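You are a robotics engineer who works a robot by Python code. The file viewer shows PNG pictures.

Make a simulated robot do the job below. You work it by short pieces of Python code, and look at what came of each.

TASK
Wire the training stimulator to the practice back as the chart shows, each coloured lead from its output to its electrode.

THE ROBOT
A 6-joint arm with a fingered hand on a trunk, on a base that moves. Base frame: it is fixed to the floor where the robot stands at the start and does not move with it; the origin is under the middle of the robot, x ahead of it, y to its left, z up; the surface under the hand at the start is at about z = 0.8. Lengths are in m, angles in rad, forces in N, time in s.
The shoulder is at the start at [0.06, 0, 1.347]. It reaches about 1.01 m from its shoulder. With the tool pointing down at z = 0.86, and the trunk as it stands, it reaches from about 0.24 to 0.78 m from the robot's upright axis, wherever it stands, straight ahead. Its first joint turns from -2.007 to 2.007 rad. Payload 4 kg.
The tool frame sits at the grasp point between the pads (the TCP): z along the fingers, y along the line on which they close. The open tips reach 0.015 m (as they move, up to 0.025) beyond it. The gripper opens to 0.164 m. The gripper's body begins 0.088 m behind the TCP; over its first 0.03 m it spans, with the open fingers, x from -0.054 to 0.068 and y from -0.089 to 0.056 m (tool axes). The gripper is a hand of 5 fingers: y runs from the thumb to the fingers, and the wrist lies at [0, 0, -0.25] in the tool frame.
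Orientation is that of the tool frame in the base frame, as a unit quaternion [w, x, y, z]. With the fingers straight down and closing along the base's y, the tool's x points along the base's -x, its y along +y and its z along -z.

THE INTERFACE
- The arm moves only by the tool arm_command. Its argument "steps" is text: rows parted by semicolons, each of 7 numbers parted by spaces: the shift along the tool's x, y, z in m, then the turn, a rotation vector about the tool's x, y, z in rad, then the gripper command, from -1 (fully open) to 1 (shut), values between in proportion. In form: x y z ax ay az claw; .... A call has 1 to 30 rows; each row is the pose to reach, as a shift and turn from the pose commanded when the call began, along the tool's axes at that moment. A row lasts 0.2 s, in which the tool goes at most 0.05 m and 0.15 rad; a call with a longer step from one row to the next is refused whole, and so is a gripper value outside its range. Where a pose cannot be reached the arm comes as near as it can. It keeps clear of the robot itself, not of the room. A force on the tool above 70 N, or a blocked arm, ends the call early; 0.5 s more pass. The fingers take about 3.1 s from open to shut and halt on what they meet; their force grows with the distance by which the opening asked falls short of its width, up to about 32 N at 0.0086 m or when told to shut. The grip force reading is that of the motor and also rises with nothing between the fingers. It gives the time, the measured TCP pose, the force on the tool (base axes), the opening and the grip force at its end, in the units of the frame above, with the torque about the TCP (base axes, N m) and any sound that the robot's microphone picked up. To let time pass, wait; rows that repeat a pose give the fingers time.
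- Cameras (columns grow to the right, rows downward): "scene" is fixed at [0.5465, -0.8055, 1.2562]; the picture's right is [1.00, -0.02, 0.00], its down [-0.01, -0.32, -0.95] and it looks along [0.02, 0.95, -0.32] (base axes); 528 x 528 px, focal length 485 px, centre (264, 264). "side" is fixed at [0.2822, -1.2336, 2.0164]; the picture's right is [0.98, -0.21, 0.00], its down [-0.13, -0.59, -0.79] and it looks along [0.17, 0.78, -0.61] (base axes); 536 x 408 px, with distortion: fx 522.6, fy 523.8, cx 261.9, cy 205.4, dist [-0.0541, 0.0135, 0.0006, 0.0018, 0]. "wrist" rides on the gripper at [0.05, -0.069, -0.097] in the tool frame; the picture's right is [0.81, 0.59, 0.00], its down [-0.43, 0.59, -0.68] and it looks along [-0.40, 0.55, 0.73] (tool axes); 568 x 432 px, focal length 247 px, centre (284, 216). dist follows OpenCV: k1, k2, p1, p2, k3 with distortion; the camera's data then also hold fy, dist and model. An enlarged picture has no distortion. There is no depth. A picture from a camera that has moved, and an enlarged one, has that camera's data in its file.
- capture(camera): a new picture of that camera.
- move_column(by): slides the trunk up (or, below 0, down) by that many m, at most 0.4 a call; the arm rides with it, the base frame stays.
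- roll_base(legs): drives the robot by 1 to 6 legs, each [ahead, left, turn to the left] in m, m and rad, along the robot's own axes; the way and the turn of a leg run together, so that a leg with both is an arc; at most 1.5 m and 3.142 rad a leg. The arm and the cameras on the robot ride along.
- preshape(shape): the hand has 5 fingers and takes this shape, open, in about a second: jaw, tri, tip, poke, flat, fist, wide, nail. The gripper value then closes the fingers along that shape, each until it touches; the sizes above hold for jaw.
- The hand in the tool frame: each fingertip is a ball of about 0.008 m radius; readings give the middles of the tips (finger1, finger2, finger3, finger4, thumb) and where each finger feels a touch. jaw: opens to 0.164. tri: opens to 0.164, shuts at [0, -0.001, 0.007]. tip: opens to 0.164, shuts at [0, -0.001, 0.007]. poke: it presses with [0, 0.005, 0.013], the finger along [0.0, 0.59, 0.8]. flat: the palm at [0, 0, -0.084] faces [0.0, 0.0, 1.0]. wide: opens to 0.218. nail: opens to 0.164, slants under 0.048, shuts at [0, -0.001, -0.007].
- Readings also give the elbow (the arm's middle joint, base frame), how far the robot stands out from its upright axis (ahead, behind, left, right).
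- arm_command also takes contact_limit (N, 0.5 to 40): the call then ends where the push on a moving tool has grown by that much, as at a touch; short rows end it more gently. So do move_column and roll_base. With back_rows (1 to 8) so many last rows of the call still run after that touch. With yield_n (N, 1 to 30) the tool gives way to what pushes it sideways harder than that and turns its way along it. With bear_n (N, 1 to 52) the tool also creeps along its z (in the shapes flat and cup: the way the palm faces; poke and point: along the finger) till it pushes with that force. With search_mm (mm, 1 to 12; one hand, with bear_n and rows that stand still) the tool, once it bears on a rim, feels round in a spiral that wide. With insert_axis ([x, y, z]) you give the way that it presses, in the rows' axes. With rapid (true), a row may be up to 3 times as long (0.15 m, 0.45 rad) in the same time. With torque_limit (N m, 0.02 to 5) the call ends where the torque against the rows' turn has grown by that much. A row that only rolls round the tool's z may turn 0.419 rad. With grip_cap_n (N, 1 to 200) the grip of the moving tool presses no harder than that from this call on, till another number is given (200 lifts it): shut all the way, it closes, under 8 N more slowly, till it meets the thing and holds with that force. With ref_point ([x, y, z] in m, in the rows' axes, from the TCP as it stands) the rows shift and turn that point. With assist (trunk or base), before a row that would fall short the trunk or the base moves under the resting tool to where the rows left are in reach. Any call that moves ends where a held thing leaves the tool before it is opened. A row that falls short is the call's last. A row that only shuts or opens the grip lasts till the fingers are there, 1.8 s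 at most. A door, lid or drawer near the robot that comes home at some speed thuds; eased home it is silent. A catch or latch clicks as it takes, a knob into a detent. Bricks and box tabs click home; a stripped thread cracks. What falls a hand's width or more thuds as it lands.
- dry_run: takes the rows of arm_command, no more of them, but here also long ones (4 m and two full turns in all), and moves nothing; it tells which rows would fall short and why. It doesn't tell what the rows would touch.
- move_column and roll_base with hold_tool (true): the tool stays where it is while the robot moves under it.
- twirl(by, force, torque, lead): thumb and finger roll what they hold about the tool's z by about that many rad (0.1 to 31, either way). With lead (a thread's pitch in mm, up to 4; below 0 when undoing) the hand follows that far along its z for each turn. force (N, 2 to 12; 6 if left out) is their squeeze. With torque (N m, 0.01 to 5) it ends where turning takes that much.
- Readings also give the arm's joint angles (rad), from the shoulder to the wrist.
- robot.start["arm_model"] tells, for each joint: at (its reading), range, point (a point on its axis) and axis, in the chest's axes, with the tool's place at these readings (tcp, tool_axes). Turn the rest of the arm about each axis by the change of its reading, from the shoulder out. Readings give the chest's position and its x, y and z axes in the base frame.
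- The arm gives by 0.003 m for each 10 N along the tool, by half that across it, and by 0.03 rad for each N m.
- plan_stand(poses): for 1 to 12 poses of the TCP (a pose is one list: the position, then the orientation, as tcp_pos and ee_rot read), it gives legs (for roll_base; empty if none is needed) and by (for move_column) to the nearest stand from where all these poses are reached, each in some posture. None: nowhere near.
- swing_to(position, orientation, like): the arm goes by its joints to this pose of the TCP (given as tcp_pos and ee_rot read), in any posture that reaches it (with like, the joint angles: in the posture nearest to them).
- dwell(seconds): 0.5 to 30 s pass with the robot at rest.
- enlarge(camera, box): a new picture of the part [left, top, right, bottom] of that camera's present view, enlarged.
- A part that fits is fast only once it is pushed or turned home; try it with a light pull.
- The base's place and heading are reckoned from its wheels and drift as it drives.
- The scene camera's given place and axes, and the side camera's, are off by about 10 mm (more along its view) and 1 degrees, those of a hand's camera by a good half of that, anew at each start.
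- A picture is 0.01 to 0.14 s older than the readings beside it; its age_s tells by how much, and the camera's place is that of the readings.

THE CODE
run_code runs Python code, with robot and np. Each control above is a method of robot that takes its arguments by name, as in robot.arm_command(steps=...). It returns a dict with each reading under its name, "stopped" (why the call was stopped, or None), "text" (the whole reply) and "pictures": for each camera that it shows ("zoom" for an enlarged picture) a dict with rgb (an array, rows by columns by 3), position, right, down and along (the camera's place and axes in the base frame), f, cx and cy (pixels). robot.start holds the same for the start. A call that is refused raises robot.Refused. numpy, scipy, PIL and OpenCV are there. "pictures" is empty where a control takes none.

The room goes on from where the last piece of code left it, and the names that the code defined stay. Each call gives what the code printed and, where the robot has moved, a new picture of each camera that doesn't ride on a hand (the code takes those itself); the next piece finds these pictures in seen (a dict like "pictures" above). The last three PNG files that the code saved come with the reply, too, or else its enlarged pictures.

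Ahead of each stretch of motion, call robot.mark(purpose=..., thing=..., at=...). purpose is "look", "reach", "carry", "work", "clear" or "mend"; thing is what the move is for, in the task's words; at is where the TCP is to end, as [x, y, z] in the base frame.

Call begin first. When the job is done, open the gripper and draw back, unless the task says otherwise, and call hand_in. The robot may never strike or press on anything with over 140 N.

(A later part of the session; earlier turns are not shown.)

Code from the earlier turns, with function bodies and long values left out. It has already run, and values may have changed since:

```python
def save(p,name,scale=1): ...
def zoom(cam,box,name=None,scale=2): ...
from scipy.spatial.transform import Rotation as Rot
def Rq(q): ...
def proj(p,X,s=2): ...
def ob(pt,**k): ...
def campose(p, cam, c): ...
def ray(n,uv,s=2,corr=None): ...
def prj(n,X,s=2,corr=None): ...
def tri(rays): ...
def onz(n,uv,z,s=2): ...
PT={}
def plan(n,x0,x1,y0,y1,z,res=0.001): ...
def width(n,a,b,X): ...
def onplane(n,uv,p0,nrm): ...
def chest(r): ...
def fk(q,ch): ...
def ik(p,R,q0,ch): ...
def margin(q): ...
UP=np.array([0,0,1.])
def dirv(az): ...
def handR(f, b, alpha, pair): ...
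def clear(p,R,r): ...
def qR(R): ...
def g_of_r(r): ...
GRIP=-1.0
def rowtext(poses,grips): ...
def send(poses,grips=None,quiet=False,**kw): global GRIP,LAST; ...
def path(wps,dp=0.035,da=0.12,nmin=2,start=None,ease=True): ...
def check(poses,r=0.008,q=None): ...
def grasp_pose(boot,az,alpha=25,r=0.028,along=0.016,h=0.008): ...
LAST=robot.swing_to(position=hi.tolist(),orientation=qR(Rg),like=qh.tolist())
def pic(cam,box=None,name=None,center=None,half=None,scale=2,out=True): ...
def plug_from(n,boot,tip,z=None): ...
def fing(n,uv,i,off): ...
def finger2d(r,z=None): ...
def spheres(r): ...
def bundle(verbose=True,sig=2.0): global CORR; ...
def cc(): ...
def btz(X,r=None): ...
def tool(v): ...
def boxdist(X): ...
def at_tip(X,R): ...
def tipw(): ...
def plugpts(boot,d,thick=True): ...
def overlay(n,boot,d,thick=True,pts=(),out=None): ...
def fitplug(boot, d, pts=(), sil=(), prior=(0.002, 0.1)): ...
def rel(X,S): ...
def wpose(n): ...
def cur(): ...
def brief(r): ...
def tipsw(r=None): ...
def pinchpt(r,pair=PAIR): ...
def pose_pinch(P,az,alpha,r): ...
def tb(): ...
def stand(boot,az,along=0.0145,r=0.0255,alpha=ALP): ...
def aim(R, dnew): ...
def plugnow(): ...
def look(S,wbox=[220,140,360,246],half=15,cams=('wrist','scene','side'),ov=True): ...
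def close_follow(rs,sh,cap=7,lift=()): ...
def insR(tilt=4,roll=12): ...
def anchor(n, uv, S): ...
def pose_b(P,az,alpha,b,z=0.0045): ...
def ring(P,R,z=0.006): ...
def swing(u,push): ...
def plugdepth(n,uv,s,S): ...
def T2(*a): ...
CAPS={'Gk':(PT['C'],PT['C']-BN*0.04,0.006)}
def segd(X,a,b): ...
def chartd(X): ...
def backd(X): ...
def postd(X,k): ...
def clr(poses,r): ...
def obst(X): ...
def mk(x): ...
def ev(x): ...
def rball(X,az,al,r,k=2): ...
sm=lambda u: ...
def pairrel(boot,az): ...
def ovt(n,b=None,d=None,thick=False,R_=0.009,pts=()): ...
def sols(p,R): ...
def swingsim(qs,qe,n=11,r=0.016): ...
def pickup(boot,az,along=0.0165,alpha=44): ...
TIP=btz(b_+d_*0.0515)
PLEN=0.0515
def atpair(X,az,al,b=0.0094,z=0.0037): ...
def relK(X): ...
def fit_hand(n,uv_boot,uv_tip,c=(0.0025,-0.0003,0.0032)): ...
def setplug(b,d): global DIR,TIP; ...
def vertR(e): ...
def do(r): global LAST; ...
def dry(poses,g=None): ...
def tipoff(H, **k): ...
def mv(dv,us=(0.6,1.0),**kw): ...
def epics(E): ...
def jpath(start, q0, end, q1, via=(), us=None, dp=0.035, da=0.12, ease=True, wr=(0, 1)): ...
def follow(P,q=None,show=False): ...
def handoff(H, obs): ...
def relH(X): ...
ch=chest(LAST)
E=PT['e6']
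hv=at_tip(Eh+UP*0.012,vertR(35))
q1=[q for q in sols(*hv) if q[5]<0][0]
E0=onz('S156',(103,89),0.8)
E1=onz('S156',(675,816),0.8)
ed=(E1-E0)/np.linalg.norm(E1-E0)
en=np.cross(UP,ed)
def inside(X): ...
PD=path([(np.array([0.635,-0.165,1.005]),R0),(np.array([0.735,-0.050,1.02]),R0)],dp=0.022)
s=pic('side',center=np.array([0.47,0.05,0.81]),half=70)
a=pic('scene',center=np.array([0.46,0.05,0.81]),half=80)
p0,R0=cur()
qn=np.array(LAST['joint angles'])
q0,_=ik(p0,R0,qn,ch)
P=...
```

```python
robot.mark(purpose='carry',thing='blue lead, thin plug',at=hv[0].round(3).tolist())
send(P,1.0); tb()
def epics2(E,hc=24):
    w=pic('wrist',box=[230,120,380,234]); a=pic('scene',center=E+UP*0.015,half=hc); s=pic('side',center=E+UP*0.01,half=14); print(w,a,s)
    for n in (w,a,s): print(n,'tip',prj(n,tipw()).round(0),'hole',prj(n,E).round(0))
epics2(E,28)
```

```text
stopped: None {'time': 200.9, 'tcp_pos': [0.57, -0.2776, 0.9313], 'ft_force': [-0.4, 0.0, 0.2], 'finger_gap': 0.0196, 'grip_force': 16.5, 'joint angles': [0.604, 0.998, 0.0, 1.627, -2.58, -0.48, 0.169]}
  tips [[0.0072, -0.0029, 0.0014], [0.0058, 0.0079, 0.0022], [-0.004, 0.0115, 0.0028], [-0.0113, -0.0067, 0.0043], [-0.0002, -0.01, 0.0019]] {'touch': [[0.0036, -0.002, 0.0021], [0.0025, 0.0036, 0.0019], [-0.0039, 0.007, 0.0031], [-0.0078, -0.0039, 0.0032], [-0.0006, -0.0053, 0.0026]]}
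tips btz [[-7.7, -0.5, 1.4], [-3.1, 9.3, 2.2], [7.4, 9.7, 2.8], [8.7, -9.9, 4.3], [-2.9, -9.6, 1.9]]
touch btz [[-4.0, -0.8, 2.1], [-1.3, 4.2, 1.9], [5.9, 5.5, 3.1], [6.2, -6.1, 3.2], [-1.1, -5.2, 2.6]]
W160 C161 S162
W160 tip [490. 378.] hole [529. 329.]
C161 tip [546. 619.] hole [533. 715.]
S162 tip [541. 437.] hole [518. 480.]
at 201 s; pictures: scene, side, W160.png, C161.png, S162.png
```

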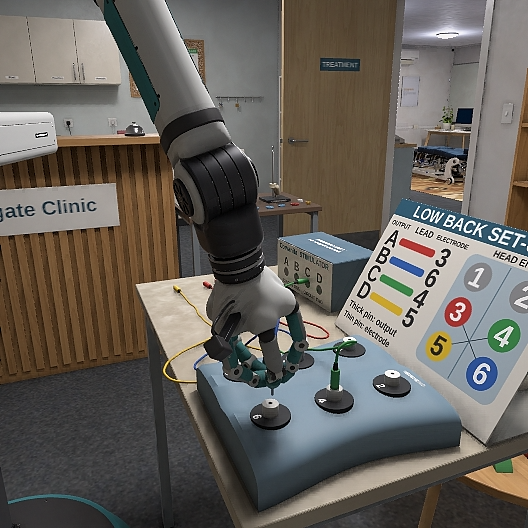

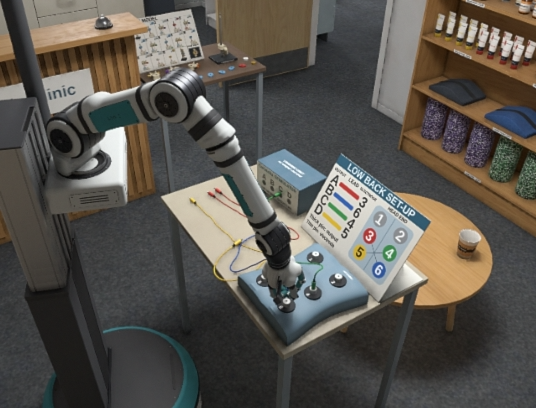

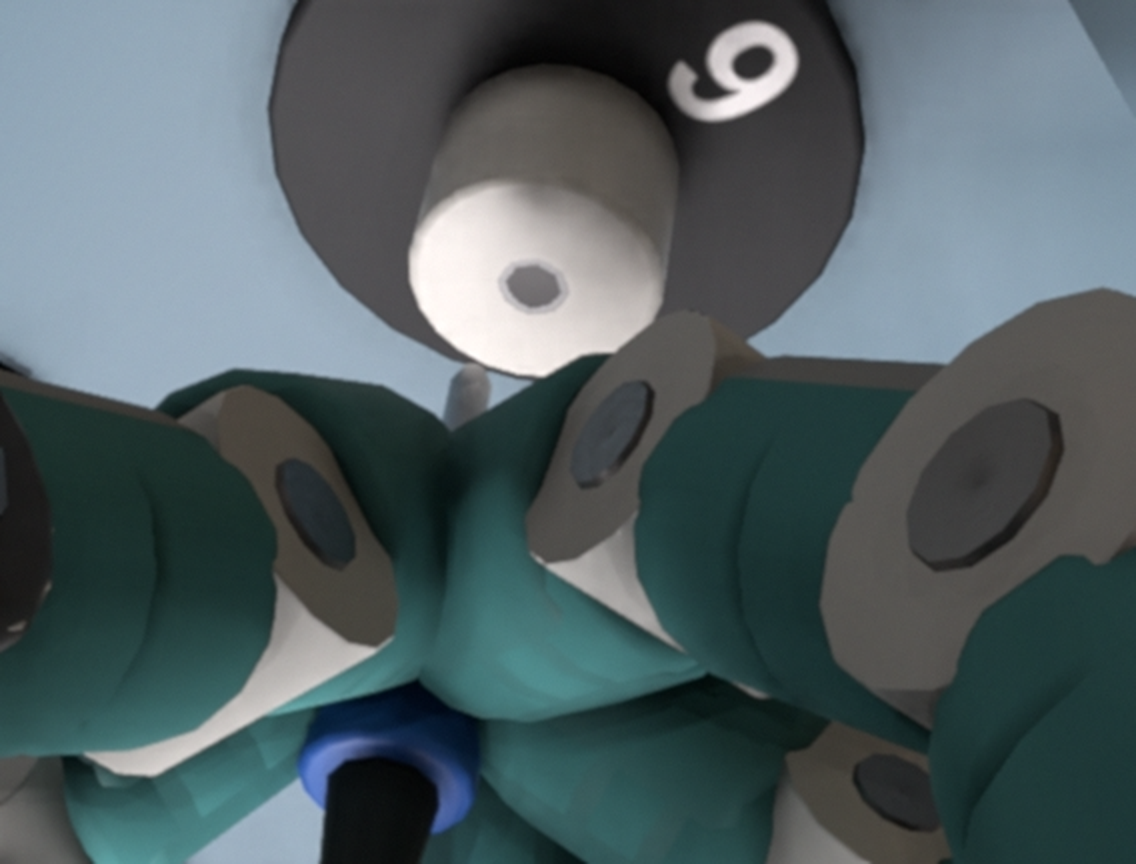

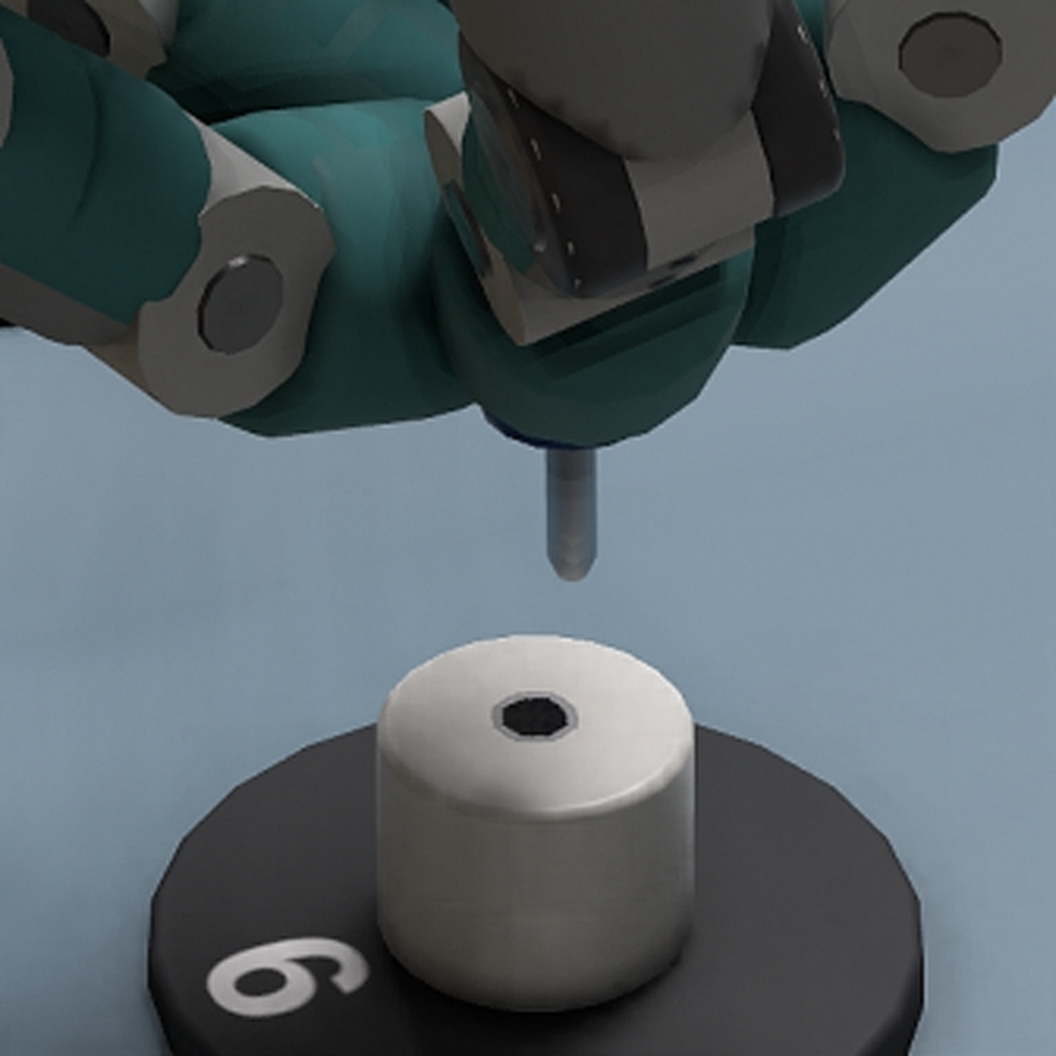

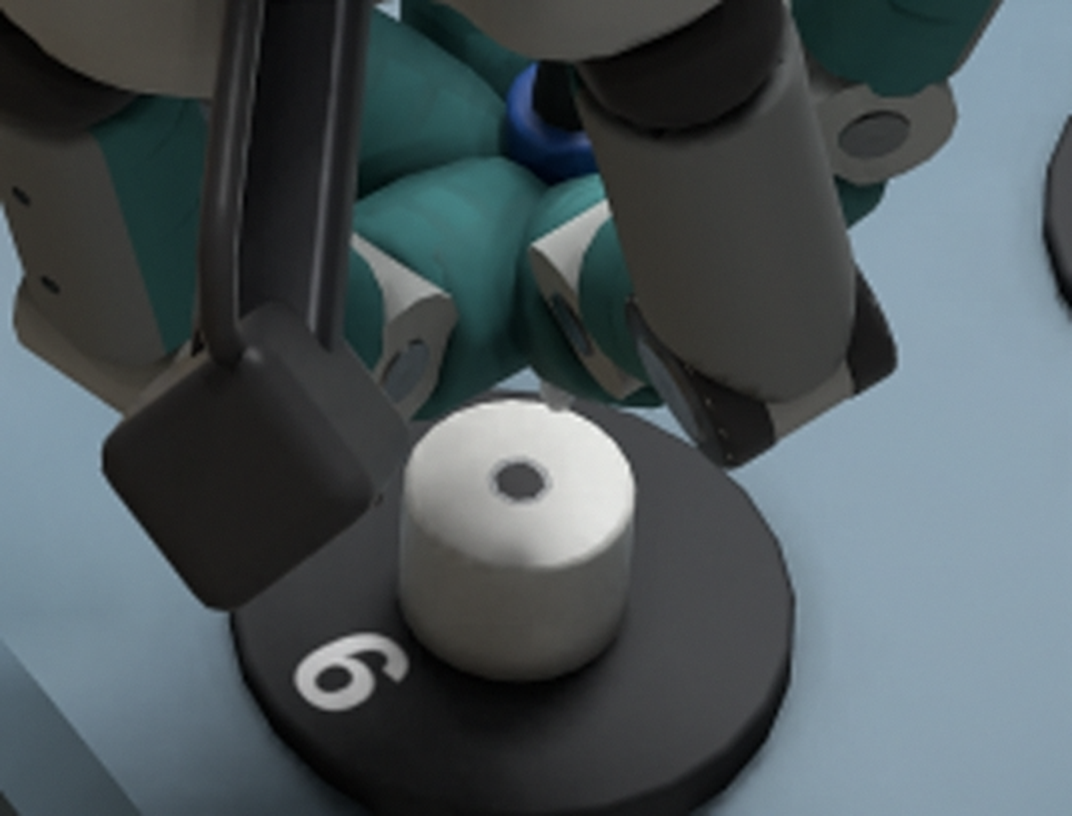

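```python
off=tipoff(E,W160=((533,286),(472,365)),C161=((535,717),(572,580)),S162=((520,481),(558,409)))
X=E+off
b_,d_=fitplug(X+UP*PLEN,-UP,pts=[('W160',(472,365),PLEN),('C161',(572,580),PLEN),('S162',(558,409),PLEN),('W160',(386,778),0.010)],sil=[('C161',(547,460),0.0017),('C161',(597,460),0.0017),('S162',(506,125),0.006)],prior=(0.01,0.3))
print('tip-hole',((b_+d_*PLEN-E)*1e3).round(1),'dir',d_.round(3))
```

```text
anchor [0.8 2.6 2.3]
anchor [-0.1  0.1  0.1]
anchor [-0.1  0.1  0. ]
tip-hole [ 2.33 -3.23 12.85] [('W160', [0.0, 1.0]), ('C161', [-0.0, -0.0]), ('S162', [1.0, 1.0])]
res [-0.1  0.3  0.2  0.4 -0.2 -0.2  0.3 -0.1 -0.  -0.1  0.1  0.  -0.4  0.2
  0.2 -0.1 -0.1 -0.  -0.1 -0.1]
tip-hole [ 2.5 -2.9 12.5] dir [ 0.022  0.027 -0.999]
at 201 s; pictures: none, as the robot has not moved
```

```python
def settle(off,d,dnew,goal,us=(0.4,0.8,1.0)):
    # move the tip by goal-off and turn the plug from d to dnew about its tip
    p,R=cur(); T=tipw(); ax=np.cross(d,dnew); rv=ax/np.linalg.norm(ax)*np.arctan2(np.linalg.norm(ax),d@dnew); dv=np.array(goal)-off
    ps=[]
    for u in us:
        Q=Rot.from_rotvec(rv*u).as_matrix(); ps.append((T+dv*u+Q@(p-T),Q@R))
    send(ps,GRIP)
settle(np.array([2.4,-3.0,12.6])*1e-3,d_,-UP,[0,0,0.002]); epics(E)
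```

```text
stopped: None {'time': 202.0, 'tcp_pos': [0.5688, -0.272, 0.92], 'ft_force': [-0.7, -0.6, -1.4], 'finger_gap': 0.0196, 'grip_force': 17.2, 'joint angles': [0.586, 1.014, 0.0, 1.628, -2.625, -0.449, 0.223]}
  tips [[0.0072, -0.0029, 0.0014], [0.0058, 0.0079, 0.0022], [-0.004, 0.0115, 0.0028], [-0.0113, -0.0067, 0.0043], [-0.0002, -0.01, 0.0019]] {'touch': [[0.0031, -0.0021, 0.0018], [0.0017, 0.0042, 0.0017], [-0.0032, 0.0064, 0.0029], [-0.0082, -0.0038, 0.0034], [-0.0014, -0.005, 0.003]]}
W163 C164 S165
at 202 s; pictures: scene, side, W163.png, C164.png, S165.png
```

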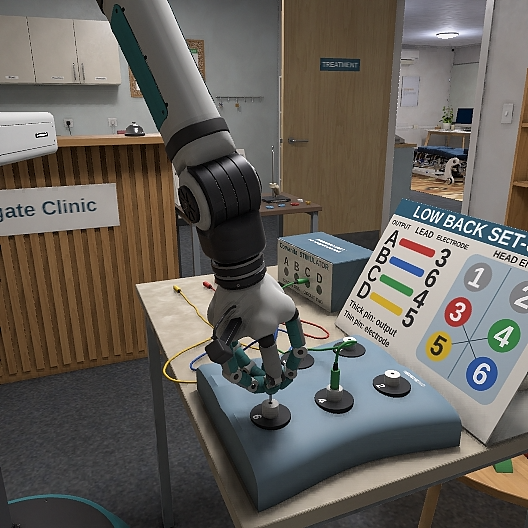

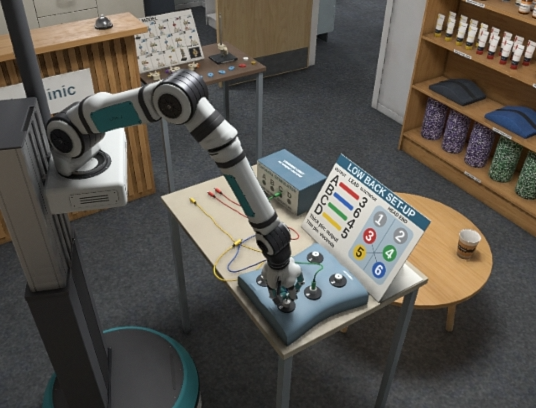

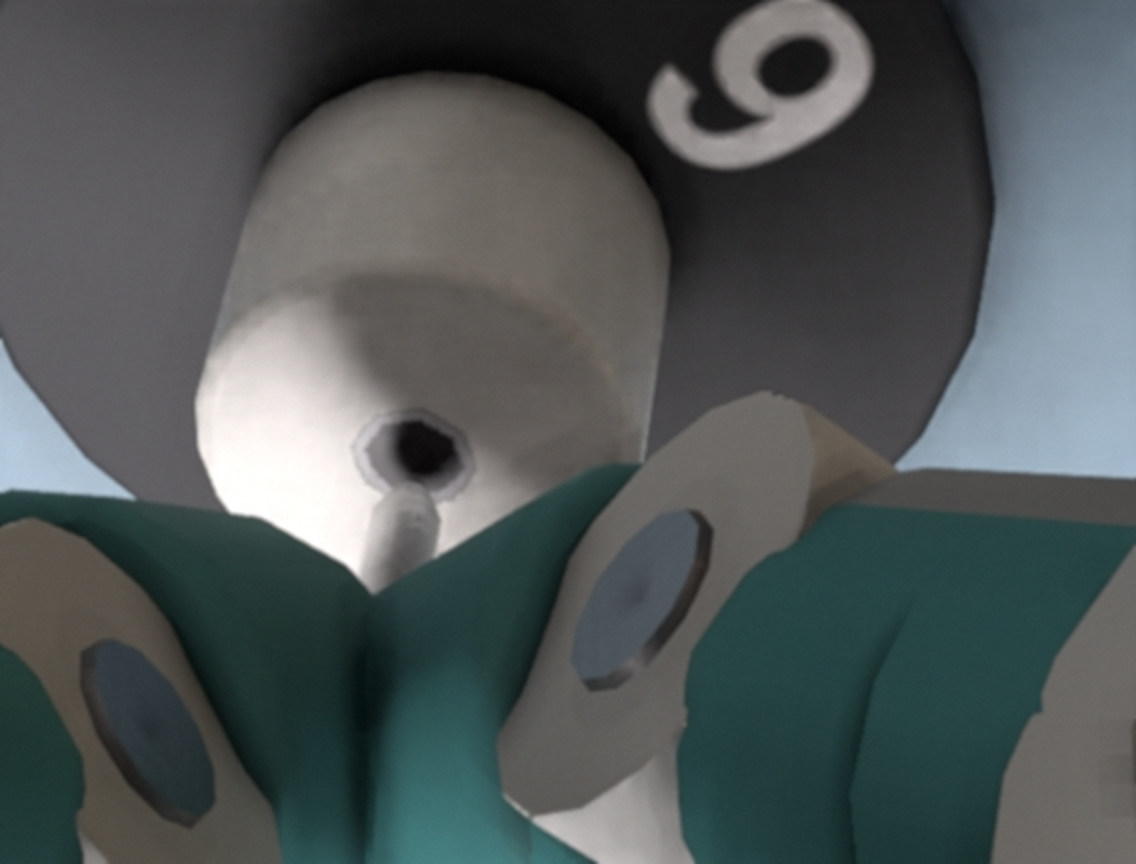

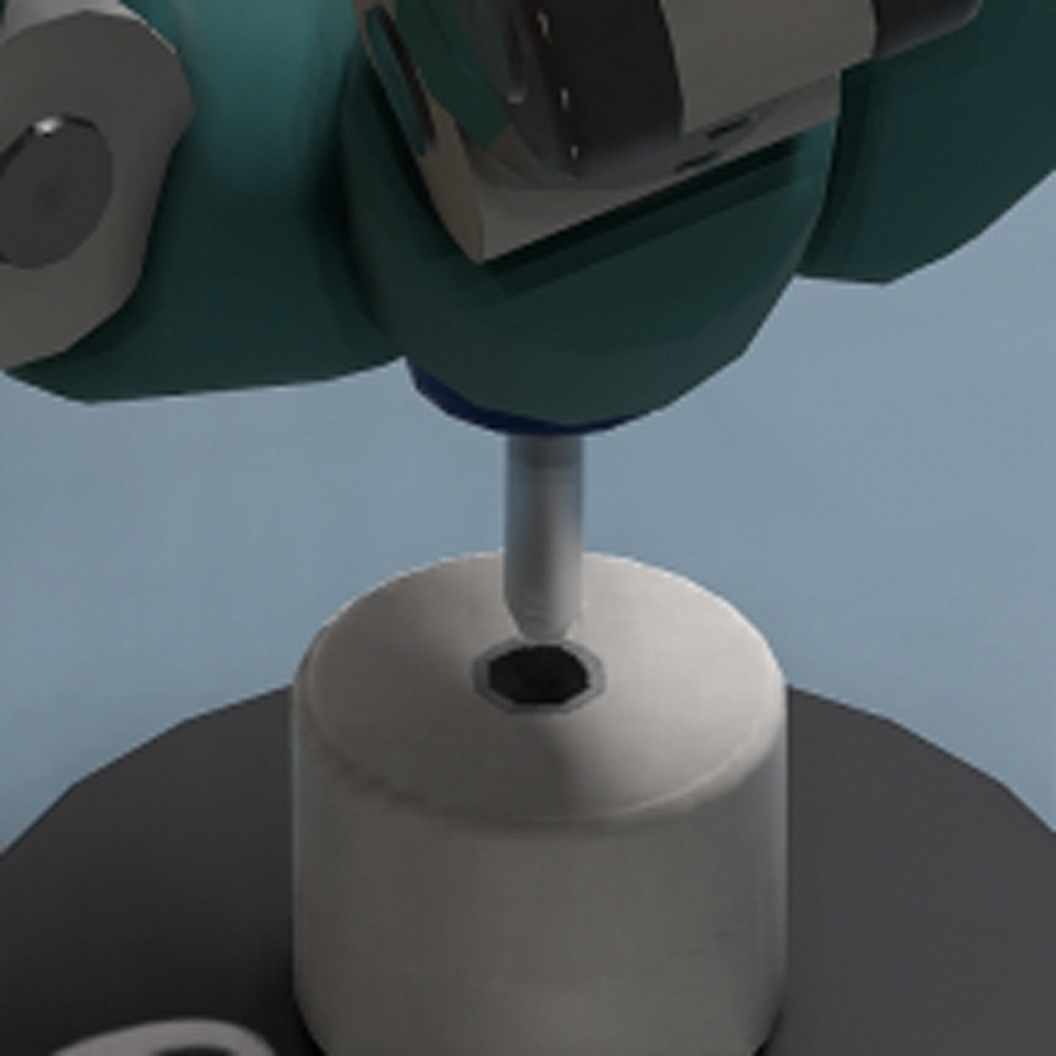

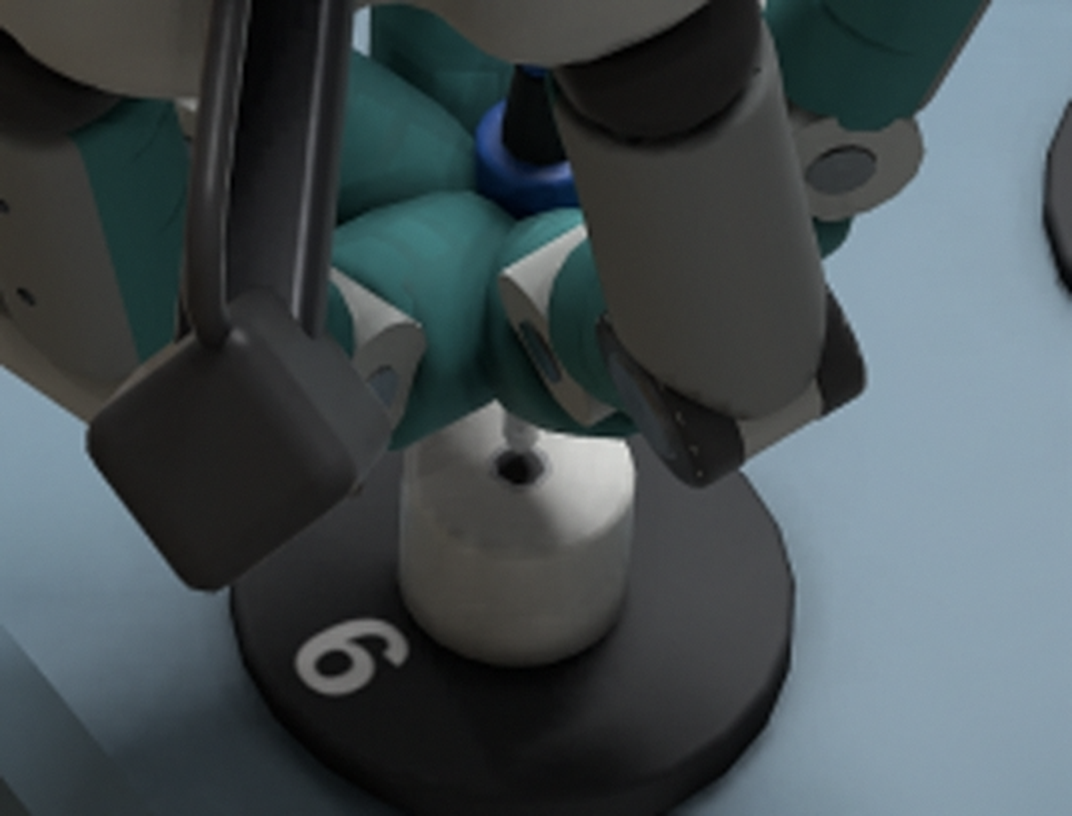

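```python
off=tipoff(E,W163=((413,455),(411,484)),C164=((539,675),(543,645)),S165=((519,466),(521,449)))
def push(off,d,depth,limit=15,n=8,cap=30):
    p,R=cur(); lat=-(off-d*(off@d)); L=depth-off@d
    ps=[(p+lat+d*L*u,R) for u in np.r_[0.06,np.linspace(0,1,n+1)[1:]]]
    send(ps,1.0,contact_limit=limit,grip_cap_n=cap); tb()
if np.linalg.norm(off[:2])<0.0015:
    robot.mark(purpose='work',thing='blue lead, thin plug into electrode 6',at=(cur()[0]-UP*0.015).round(3).tolist())
    push(off,-UP,0.0205)
    w=pic('wrist',box=[190,150,380,294]); a=pic('scene',center=E+UP*0.015,half=28)
```

```text
anchor [2.8 1.1 2. ]
anchor [-0.1  0.1  0.1]
anchor [-0.1  0.1  0.1]
tip-hole [0.33 1.11 0.86] [('W163', [0.0, 1.0]), ('C164', [2.0, -2.0]), ('S165', [-1.0, 1.0])]
stopped: stopped in row 9: the force on the tool changed by as much as was asked; the commanded pose now lies on the row's line, as far along as the tool got {'time': 204.7, 'tcp_pos': [0.5675, -0.2738, 0.9028], 'ft_force': [-0.8, -1.2, 1.6], 'finger_gap': 0.0187, 'grip_force': 29.4, 'joint angles': [0.59, 1.052, 0.0, 1.606, -2.608, -0.436, 0.201]}
  tips [[0.0046, -0.0023, 0.0006], [0.005, 0.0054, 0.0006], [-0.0015, 0.0113, 0.0012], [-0.0103, -0.0084, 0.0029], [-0.0002, -0.0078, 0.0013]] {'touch': [[0.0031, -0.0012, 0.0032], None, [-0.0012, 0.0082, 0.0041], [-0.007, -0.0052, 0.0028], [-0.0008, -0.0058, 0.0012]], 'heard': 'snap'}
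tips btz [[-5.1, -0.8, 0.6], [-3.1, 6.7, 0.6], [4.9, 10.3, 1.2], [7.2, -11.2, 2.9], [-2.2, -7.5, 1.3]]
touch btz [[-3.3, -0.2, 3.2], None, [3.7, 7.4, 4.1], [5.1, -7.1, 2.8], [-1.0, -5.8, 1.2]]
at 205 s; pictures: scene, side, W166.png, C167.png
```

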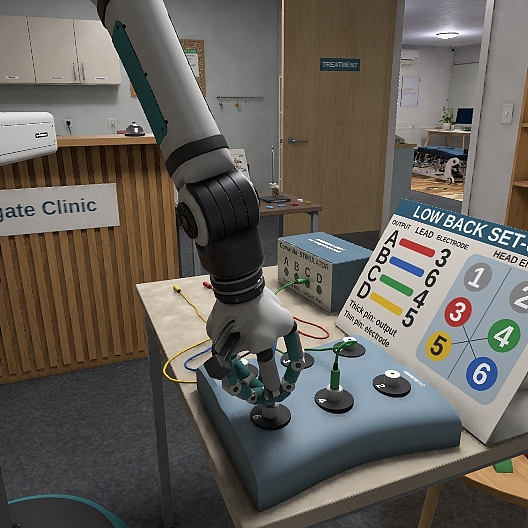

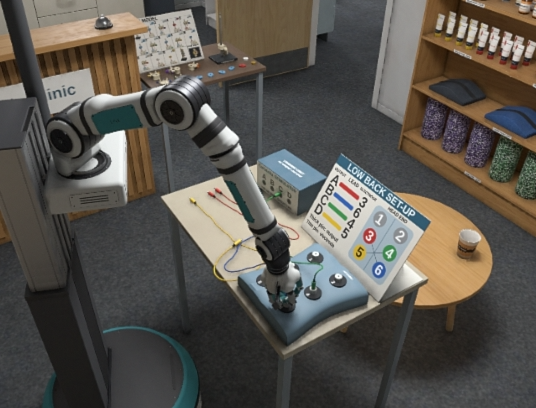

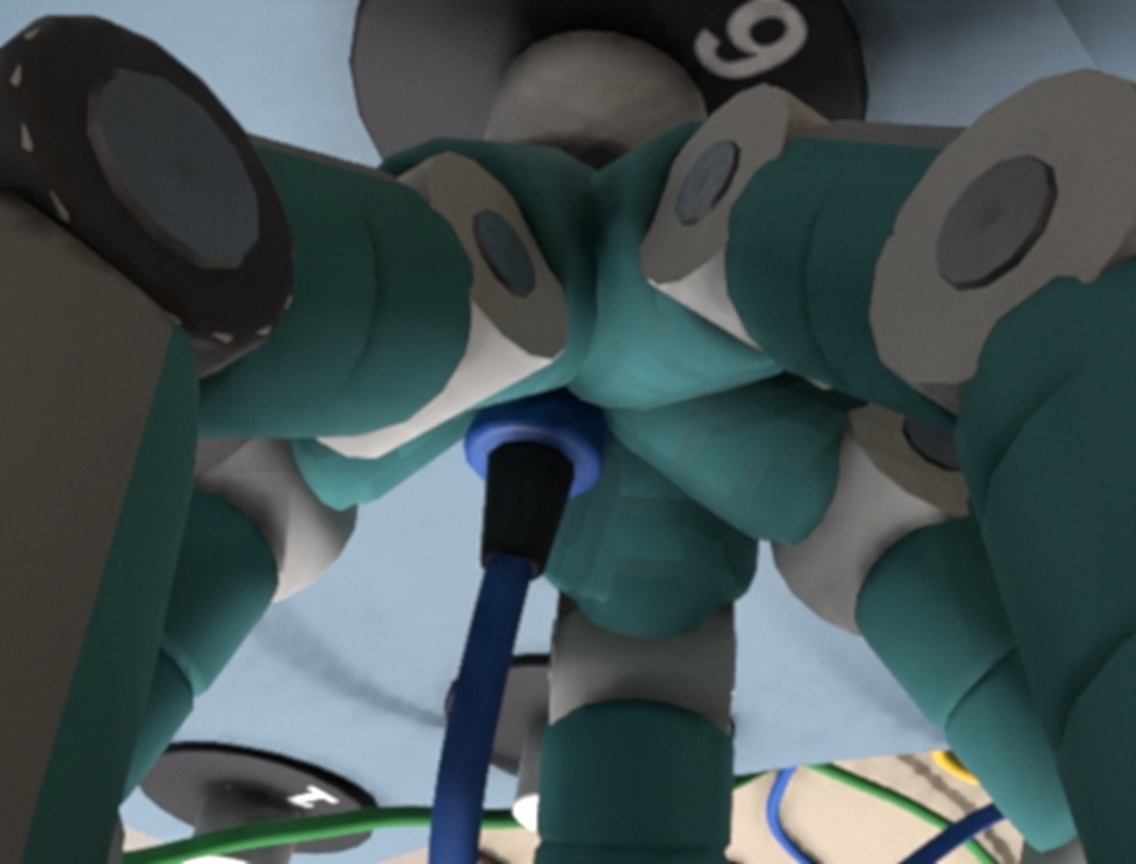

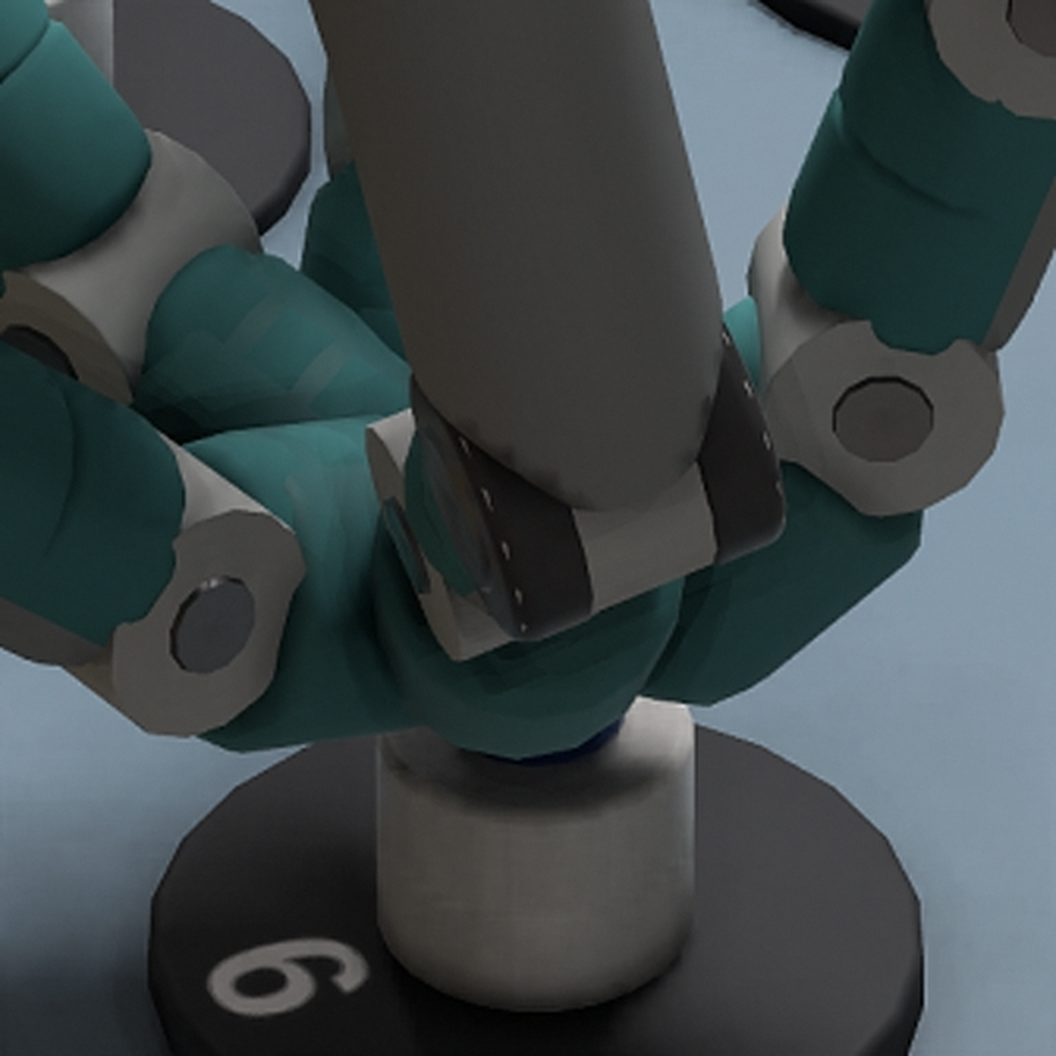

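```python
mv([0,0,0.0024],us=(0.7,1.0,1.0,1.0)); print(LAST.get('mean force'))
s=pic('side',center=np.array([0.48,0.04,0.81]),half=42); a=pic('scene',center=np.array([0.47,0.06,0.81]),half=50); print(s,a)
```

```text
stopped: None {'time': 205.5, 'tcp_pos': [0.5675, -0.2736, 0.9033], 'ft_force': [-0.9, -1.3, -2.3], 'finger_gap': 0.0183, 'grip_force': 29.7, 'joint angles': [0.588, 1.051, 0.0, 1.609, -2.608, -0.435, 0.201]}
  tips [[0.0042, -0.0025, 0.0013], [0.0051, 0.005, 0.0009], [-0.0015, 0.0113, 0.0012], [-0.0085, -0.0082, 0.0026], [-0.0002, -0.0083, 0.0027]] {'mean force': [0.13, -2.33, -2.2], 'touch': [None, None, [0.0001, 0.0077, 0.0034], [-0.0067, -0.0047, 0.0026], [-0.0007, -0.0048, 0.0031]]}
[0.13, -2.33, -2.2]
S168 C169
at 206 s; pictures: scene, side, S168.png, C169.png
```

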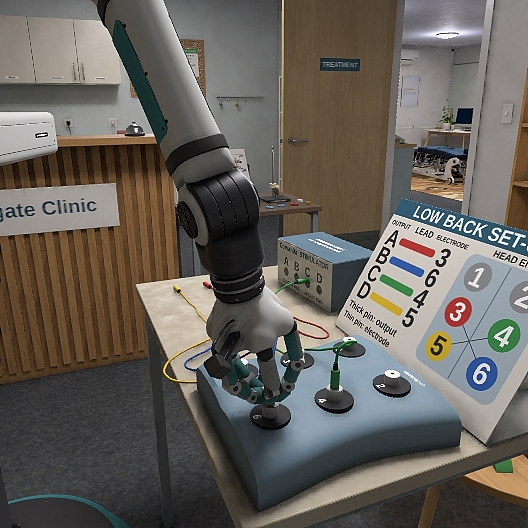

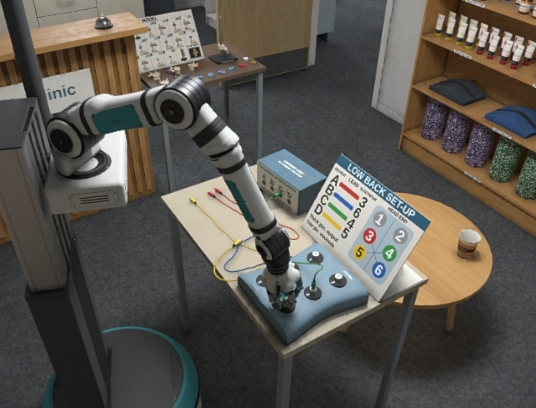

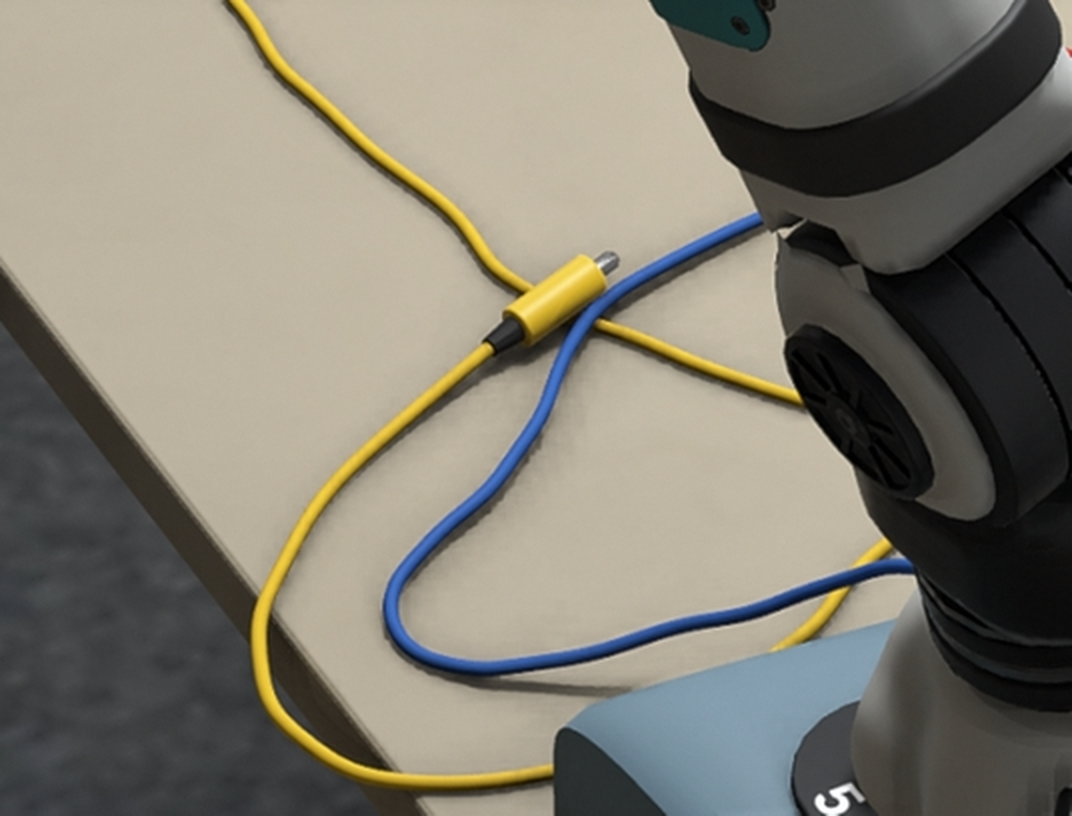

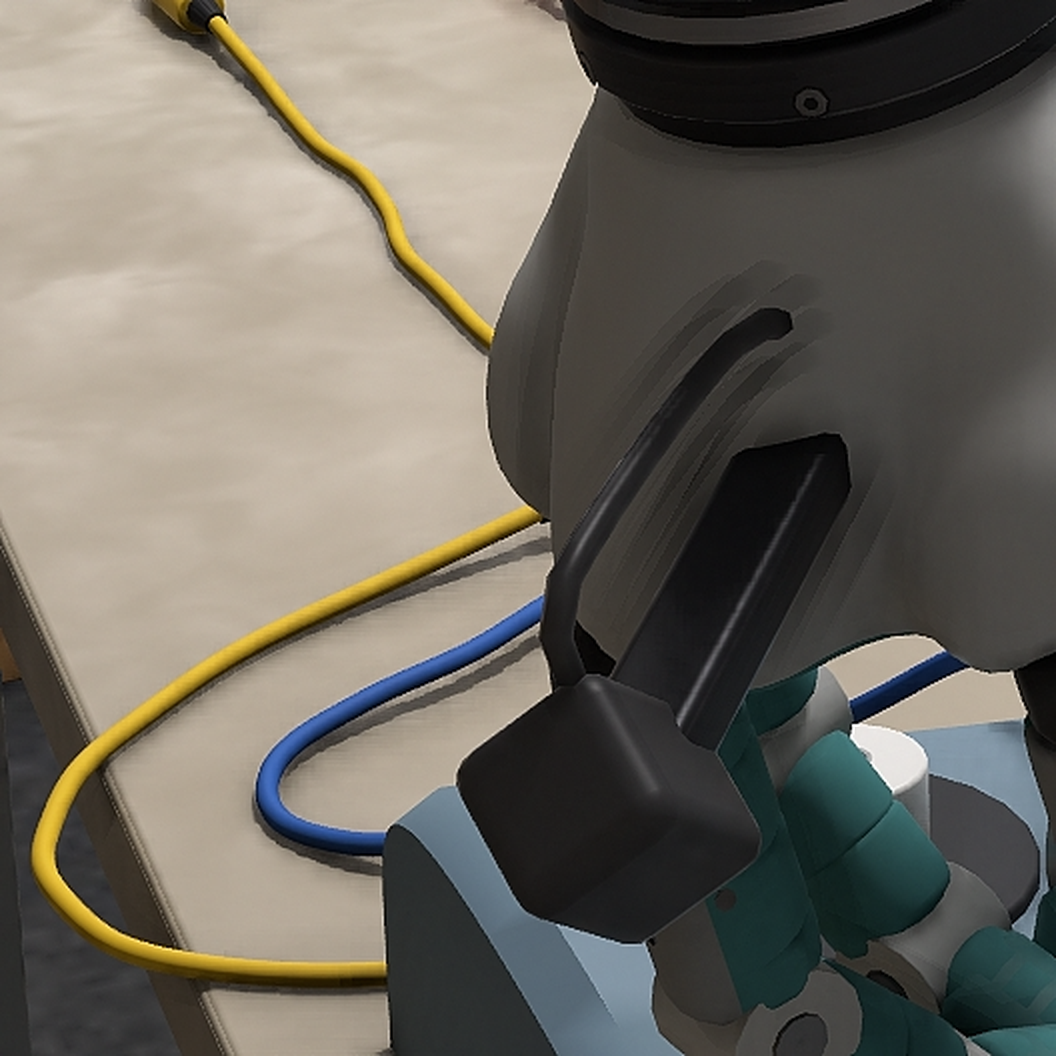

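```python
CAPS['Bn']=(PT['e6'],PT['e6']+UP*0.04,0.006)
s=pic('side',center=np.array([0.46,0.38,0.81]),half=22); a=pic('scene',center=np.array([0.46,0.38,0.81]),half=26); print(s,a)
print(plug_from('S101',(325,409),(228,343)),plug_from('S101',(244,450),(153,386)))
```

```text
S170 C171
(array([0.48138443, 0.37780632, 0.806     ]), np.float64(121.62851368358498), np.float64(0.04985900437235345)) (array([0.45233077, 0.36061471, 0.806     ]), np.float64(121.27835670360096), np.float64(0.0472184869454142))
at 206 s; pictures: S170.png, C171.png
```

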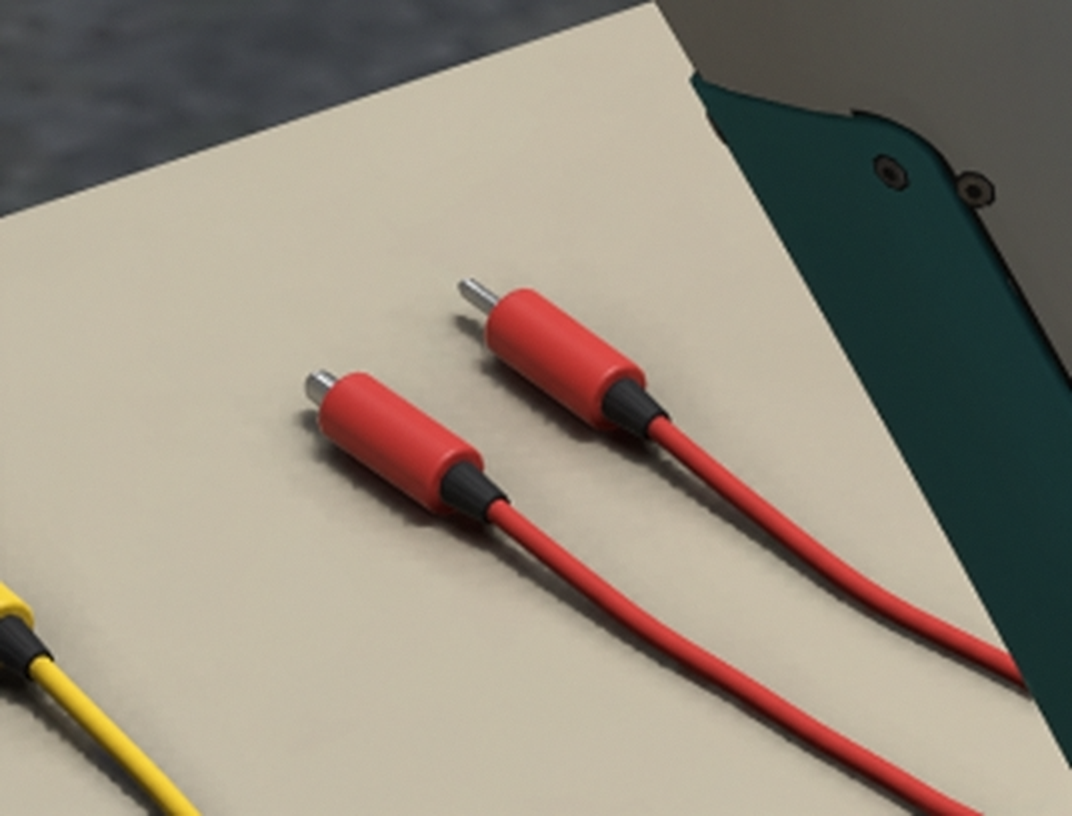

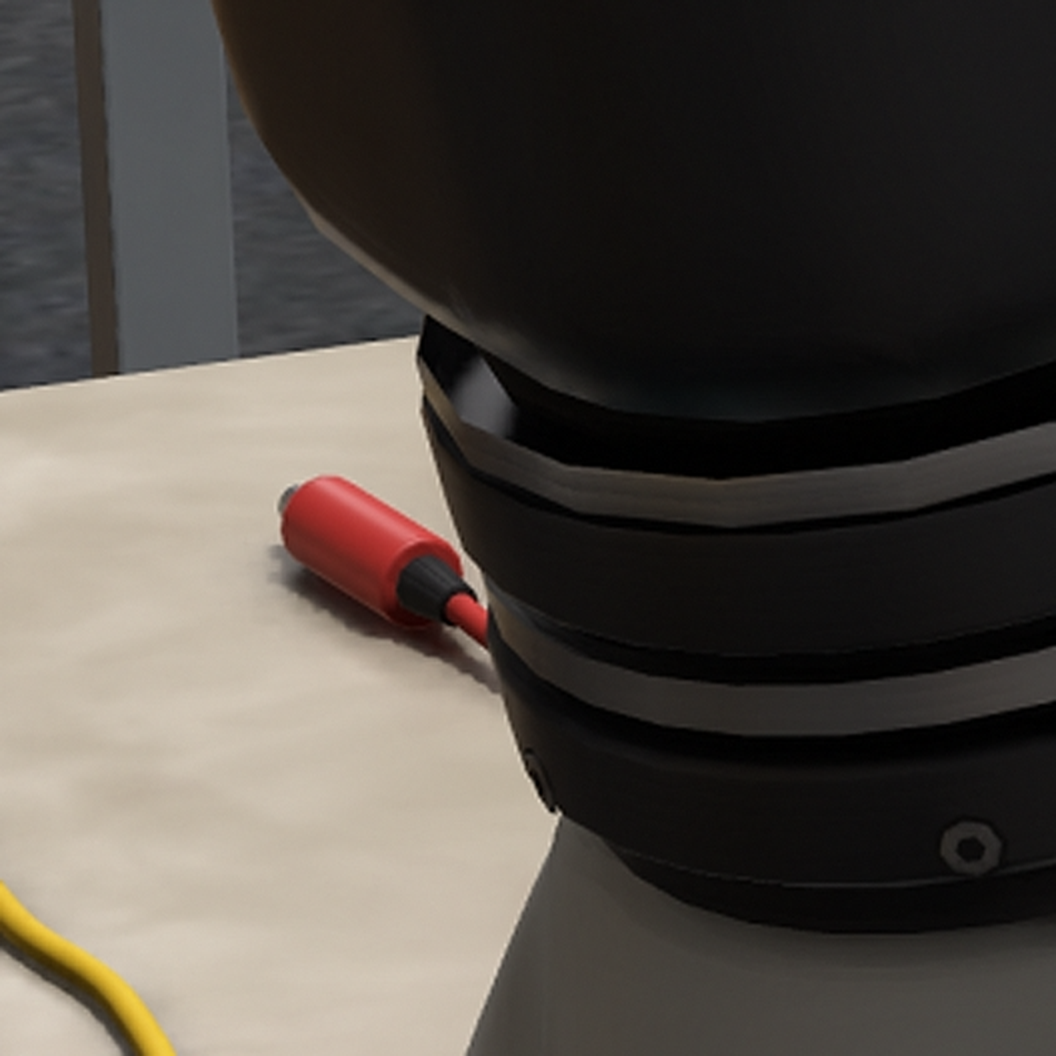

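```python
boot,az,L=plug_from('S170',(659,425),(461,282)); bk,azk,Lk=plug_from('S170',(497,510),(312,378)); print(boot,az,L,bk,azk,Lk)
boot=boot+np.array([0,-0.0015,0]); bk=bk+np.array([0,-0.0015,0])
CAPS['Rk']=(bk+dirv(azk)*0.014,bk+dirv(azk)*0.034,0.0065); CAPS['Rkb']=(bk-dirv(azk)*0.05-UP*0.003,bk+dirv(azk)*0.007,0.003)
ch=chest(LAST)
for al in (46,50,55):
    st=stand(boot,az,along=0.0165,r=0.0225,alpha=al); print(al,[q.round(2).tolist() for q in sols(*st)][:1]); clr([st],0.0225)
ALP_=54
st=stand(boot,az,along=0.0165,r=0.0228,alpha=ALP_); hv=(st[0]+UP*0.014,st[1]); q1=[q for q in sols(*hv) if q[5]<0][0]
p0,R0=cur()
w1=(p0-R0[:,2]*0.012,R0); w2=(p0-R0[:,2]*0.03+UP*0.022-dirv(35)*0.010,R0)
P1=[(p0,R0),w1,w2]; q0=follow(P1)
P2=jpath(w2,q0,hv,q1,via=[np.array([0.505,-0.245,1.00]),np.array([0.46,0.05,0.99]),hv[0]+np.array([0.003,-0.04,0.05])],wr=(0.05,0.9),dp=0.04)
follow(P2,q0,show=True); clr(P1[1:],0.028); clr(P2,0.026); dry(P1+P2)
```

```text
[0.48108352 0.37709163 0.806     ] 120.02071451885095 0.05199731757566574 [0.4523172  0.35934741 0.806     ] 120.90205545261077 0.04772407541853167
46 [[-0.47, 1.43, 0.0, 1.3, -2.01, -0.87, 2.45]]
{'table': (np.float64(1.4), 0), 'Rk': (np.float64(2.6), 0), 'Rkb': (np.float64(-0.3), 0)}
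50 [[-0.5, 1.4, 0.0, 1.33, -2.05, -0.8, 2.49]]
{'table': (np.float64(1.9), 0), 'Rk': (np.float64(2.8), 0), 'Rkb': (np.float64(1.0), 0)}
55 [[-0.53, 1.36, 0.0, 1.36, -2.1, -0.72, 2.55]]
{'table': (np.float64(2.5), 0), 'Rk': (np.float64(3.1), 0), 'Rkb': (np.float64(1.9), 0)}
rows 3 margin 0.21 step 0.10 [ 0.61  0.92  0.    1.7  -2.66 -0.47  0.23]
[ 0.542 -0.278  0.966] [ 0.61  0.88  0.    1.75 -2.66 -0.47  0.23]
[ 0.523 -0.266  0.986] [ 0.62  0.8   0.    1.84 -2.65 -0.48  0.24]
[ 0.508 -0.251  0.999] [ 0.62  0.74  0.    1.91 -2.63 -0.49  0.33]
[ 0.5   -0.232  1.   ] [ 0.6   0.73  0.    1.94 -2.61 -0.5   0.44]
[ 0.492 -0.208  1.   ] [ 0.58  0.71  0.    1.98 -2.58 -0.51  0.54]
[ 0.485 -0.18   0.999] [ 0.54  0.7   0.    2.02 -2.55 -0.52  0.66]
[ 0.478 -0.146  0.998] [ 0.5   0.69  0.    2.05 -2.52 -0.54  0.78]
[ 0.472 -0.108  0.997] [ 0.43  0.68  0.    2.09 -2.49 -0.55  0.91]
[ 0.467 -0.068  0.996] [ 0.36  0.68  0.    2.11 -2.46 -0.57  1.03]
[ 0.463 -0.029  0.994] [ 0.29  0.69  0.    2.12 -2.43 -0.58  1.16]
[0.461 0.011 0.992] [ 0.2   0.7   0.    2.12 -2.4  -0.6   1.29]
[0.46 0.05 0.99] [ 0.12  0.71  0.    2.11 -2.36 -0.61  1.43]
[0.46  0.09  0.986] [ 0.03  0.74  0.    2.09 -2.33 -0.63  1.57]
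[0.461 0.129 0.98 ] [-0.05  0.77  0.    2.05 -2.29 -0.64  1.71]
[0.463 0.167 0.971] [-0.13  0.82  0.    2.   -2.26 -0.66  1.84]
[0.465 0.205 0.96 ] [-0.2   0.87  0.    1.94 -2.23 -0.67  1.98]
[0.466 0.243 0.947] [-0.27  0.93  0.    1.87 -2.2  -0.69  2.11]
[0.468 0.279 0.933] [-0.33  0.99  0.    1.79 -2.16 -0.71  2.25]
[0.469 0.315 0.916] [-0.39  1.07  0.    1.7  -2.13 -0.72  2.39]
[0.47  0.346 0.898] [-0.43  1.14  0.    1.61 -2.1  -0.74  2.52]
[0.47  0.376 0.873] [-0.48  1.22  0.    1.51 -2.09 -0.74  2.54]
[0.468 0.392 0.851] [-0.51  1.29  0.    1.43 -2.09 -0.74  2.54]
[0.467 0.399 0.839] [-0.52  1.33  0.    1.39 -2.09 -0.74  2.54]
rows 23 margin 0.21 step 0.14 [-0.52  1.33  0.    1.39 -2.09 -0.74  2.54]
{'e6': (np.float64(22.5), 0), 'Bn': (np.float64(7.3), 0)}
{'table': (np.float64(14.9), 22), 'Bn': (np.float64(28.3), 0), 'Rk': (np.float64(8.9), 22), 'Rkb': (np.float64(10.4), 22)}
every row is in reach
fingertips at the last pose, as now bent (base frame): [[0.465, 0.406, 0.842], [0.472, 0.408, 0.841], [0.478, 0.405, 0.836], [0.46, 0.394, 0.834], [0.459, 0.401, 0.84]]
at 206 s; pictures: scene, side
```

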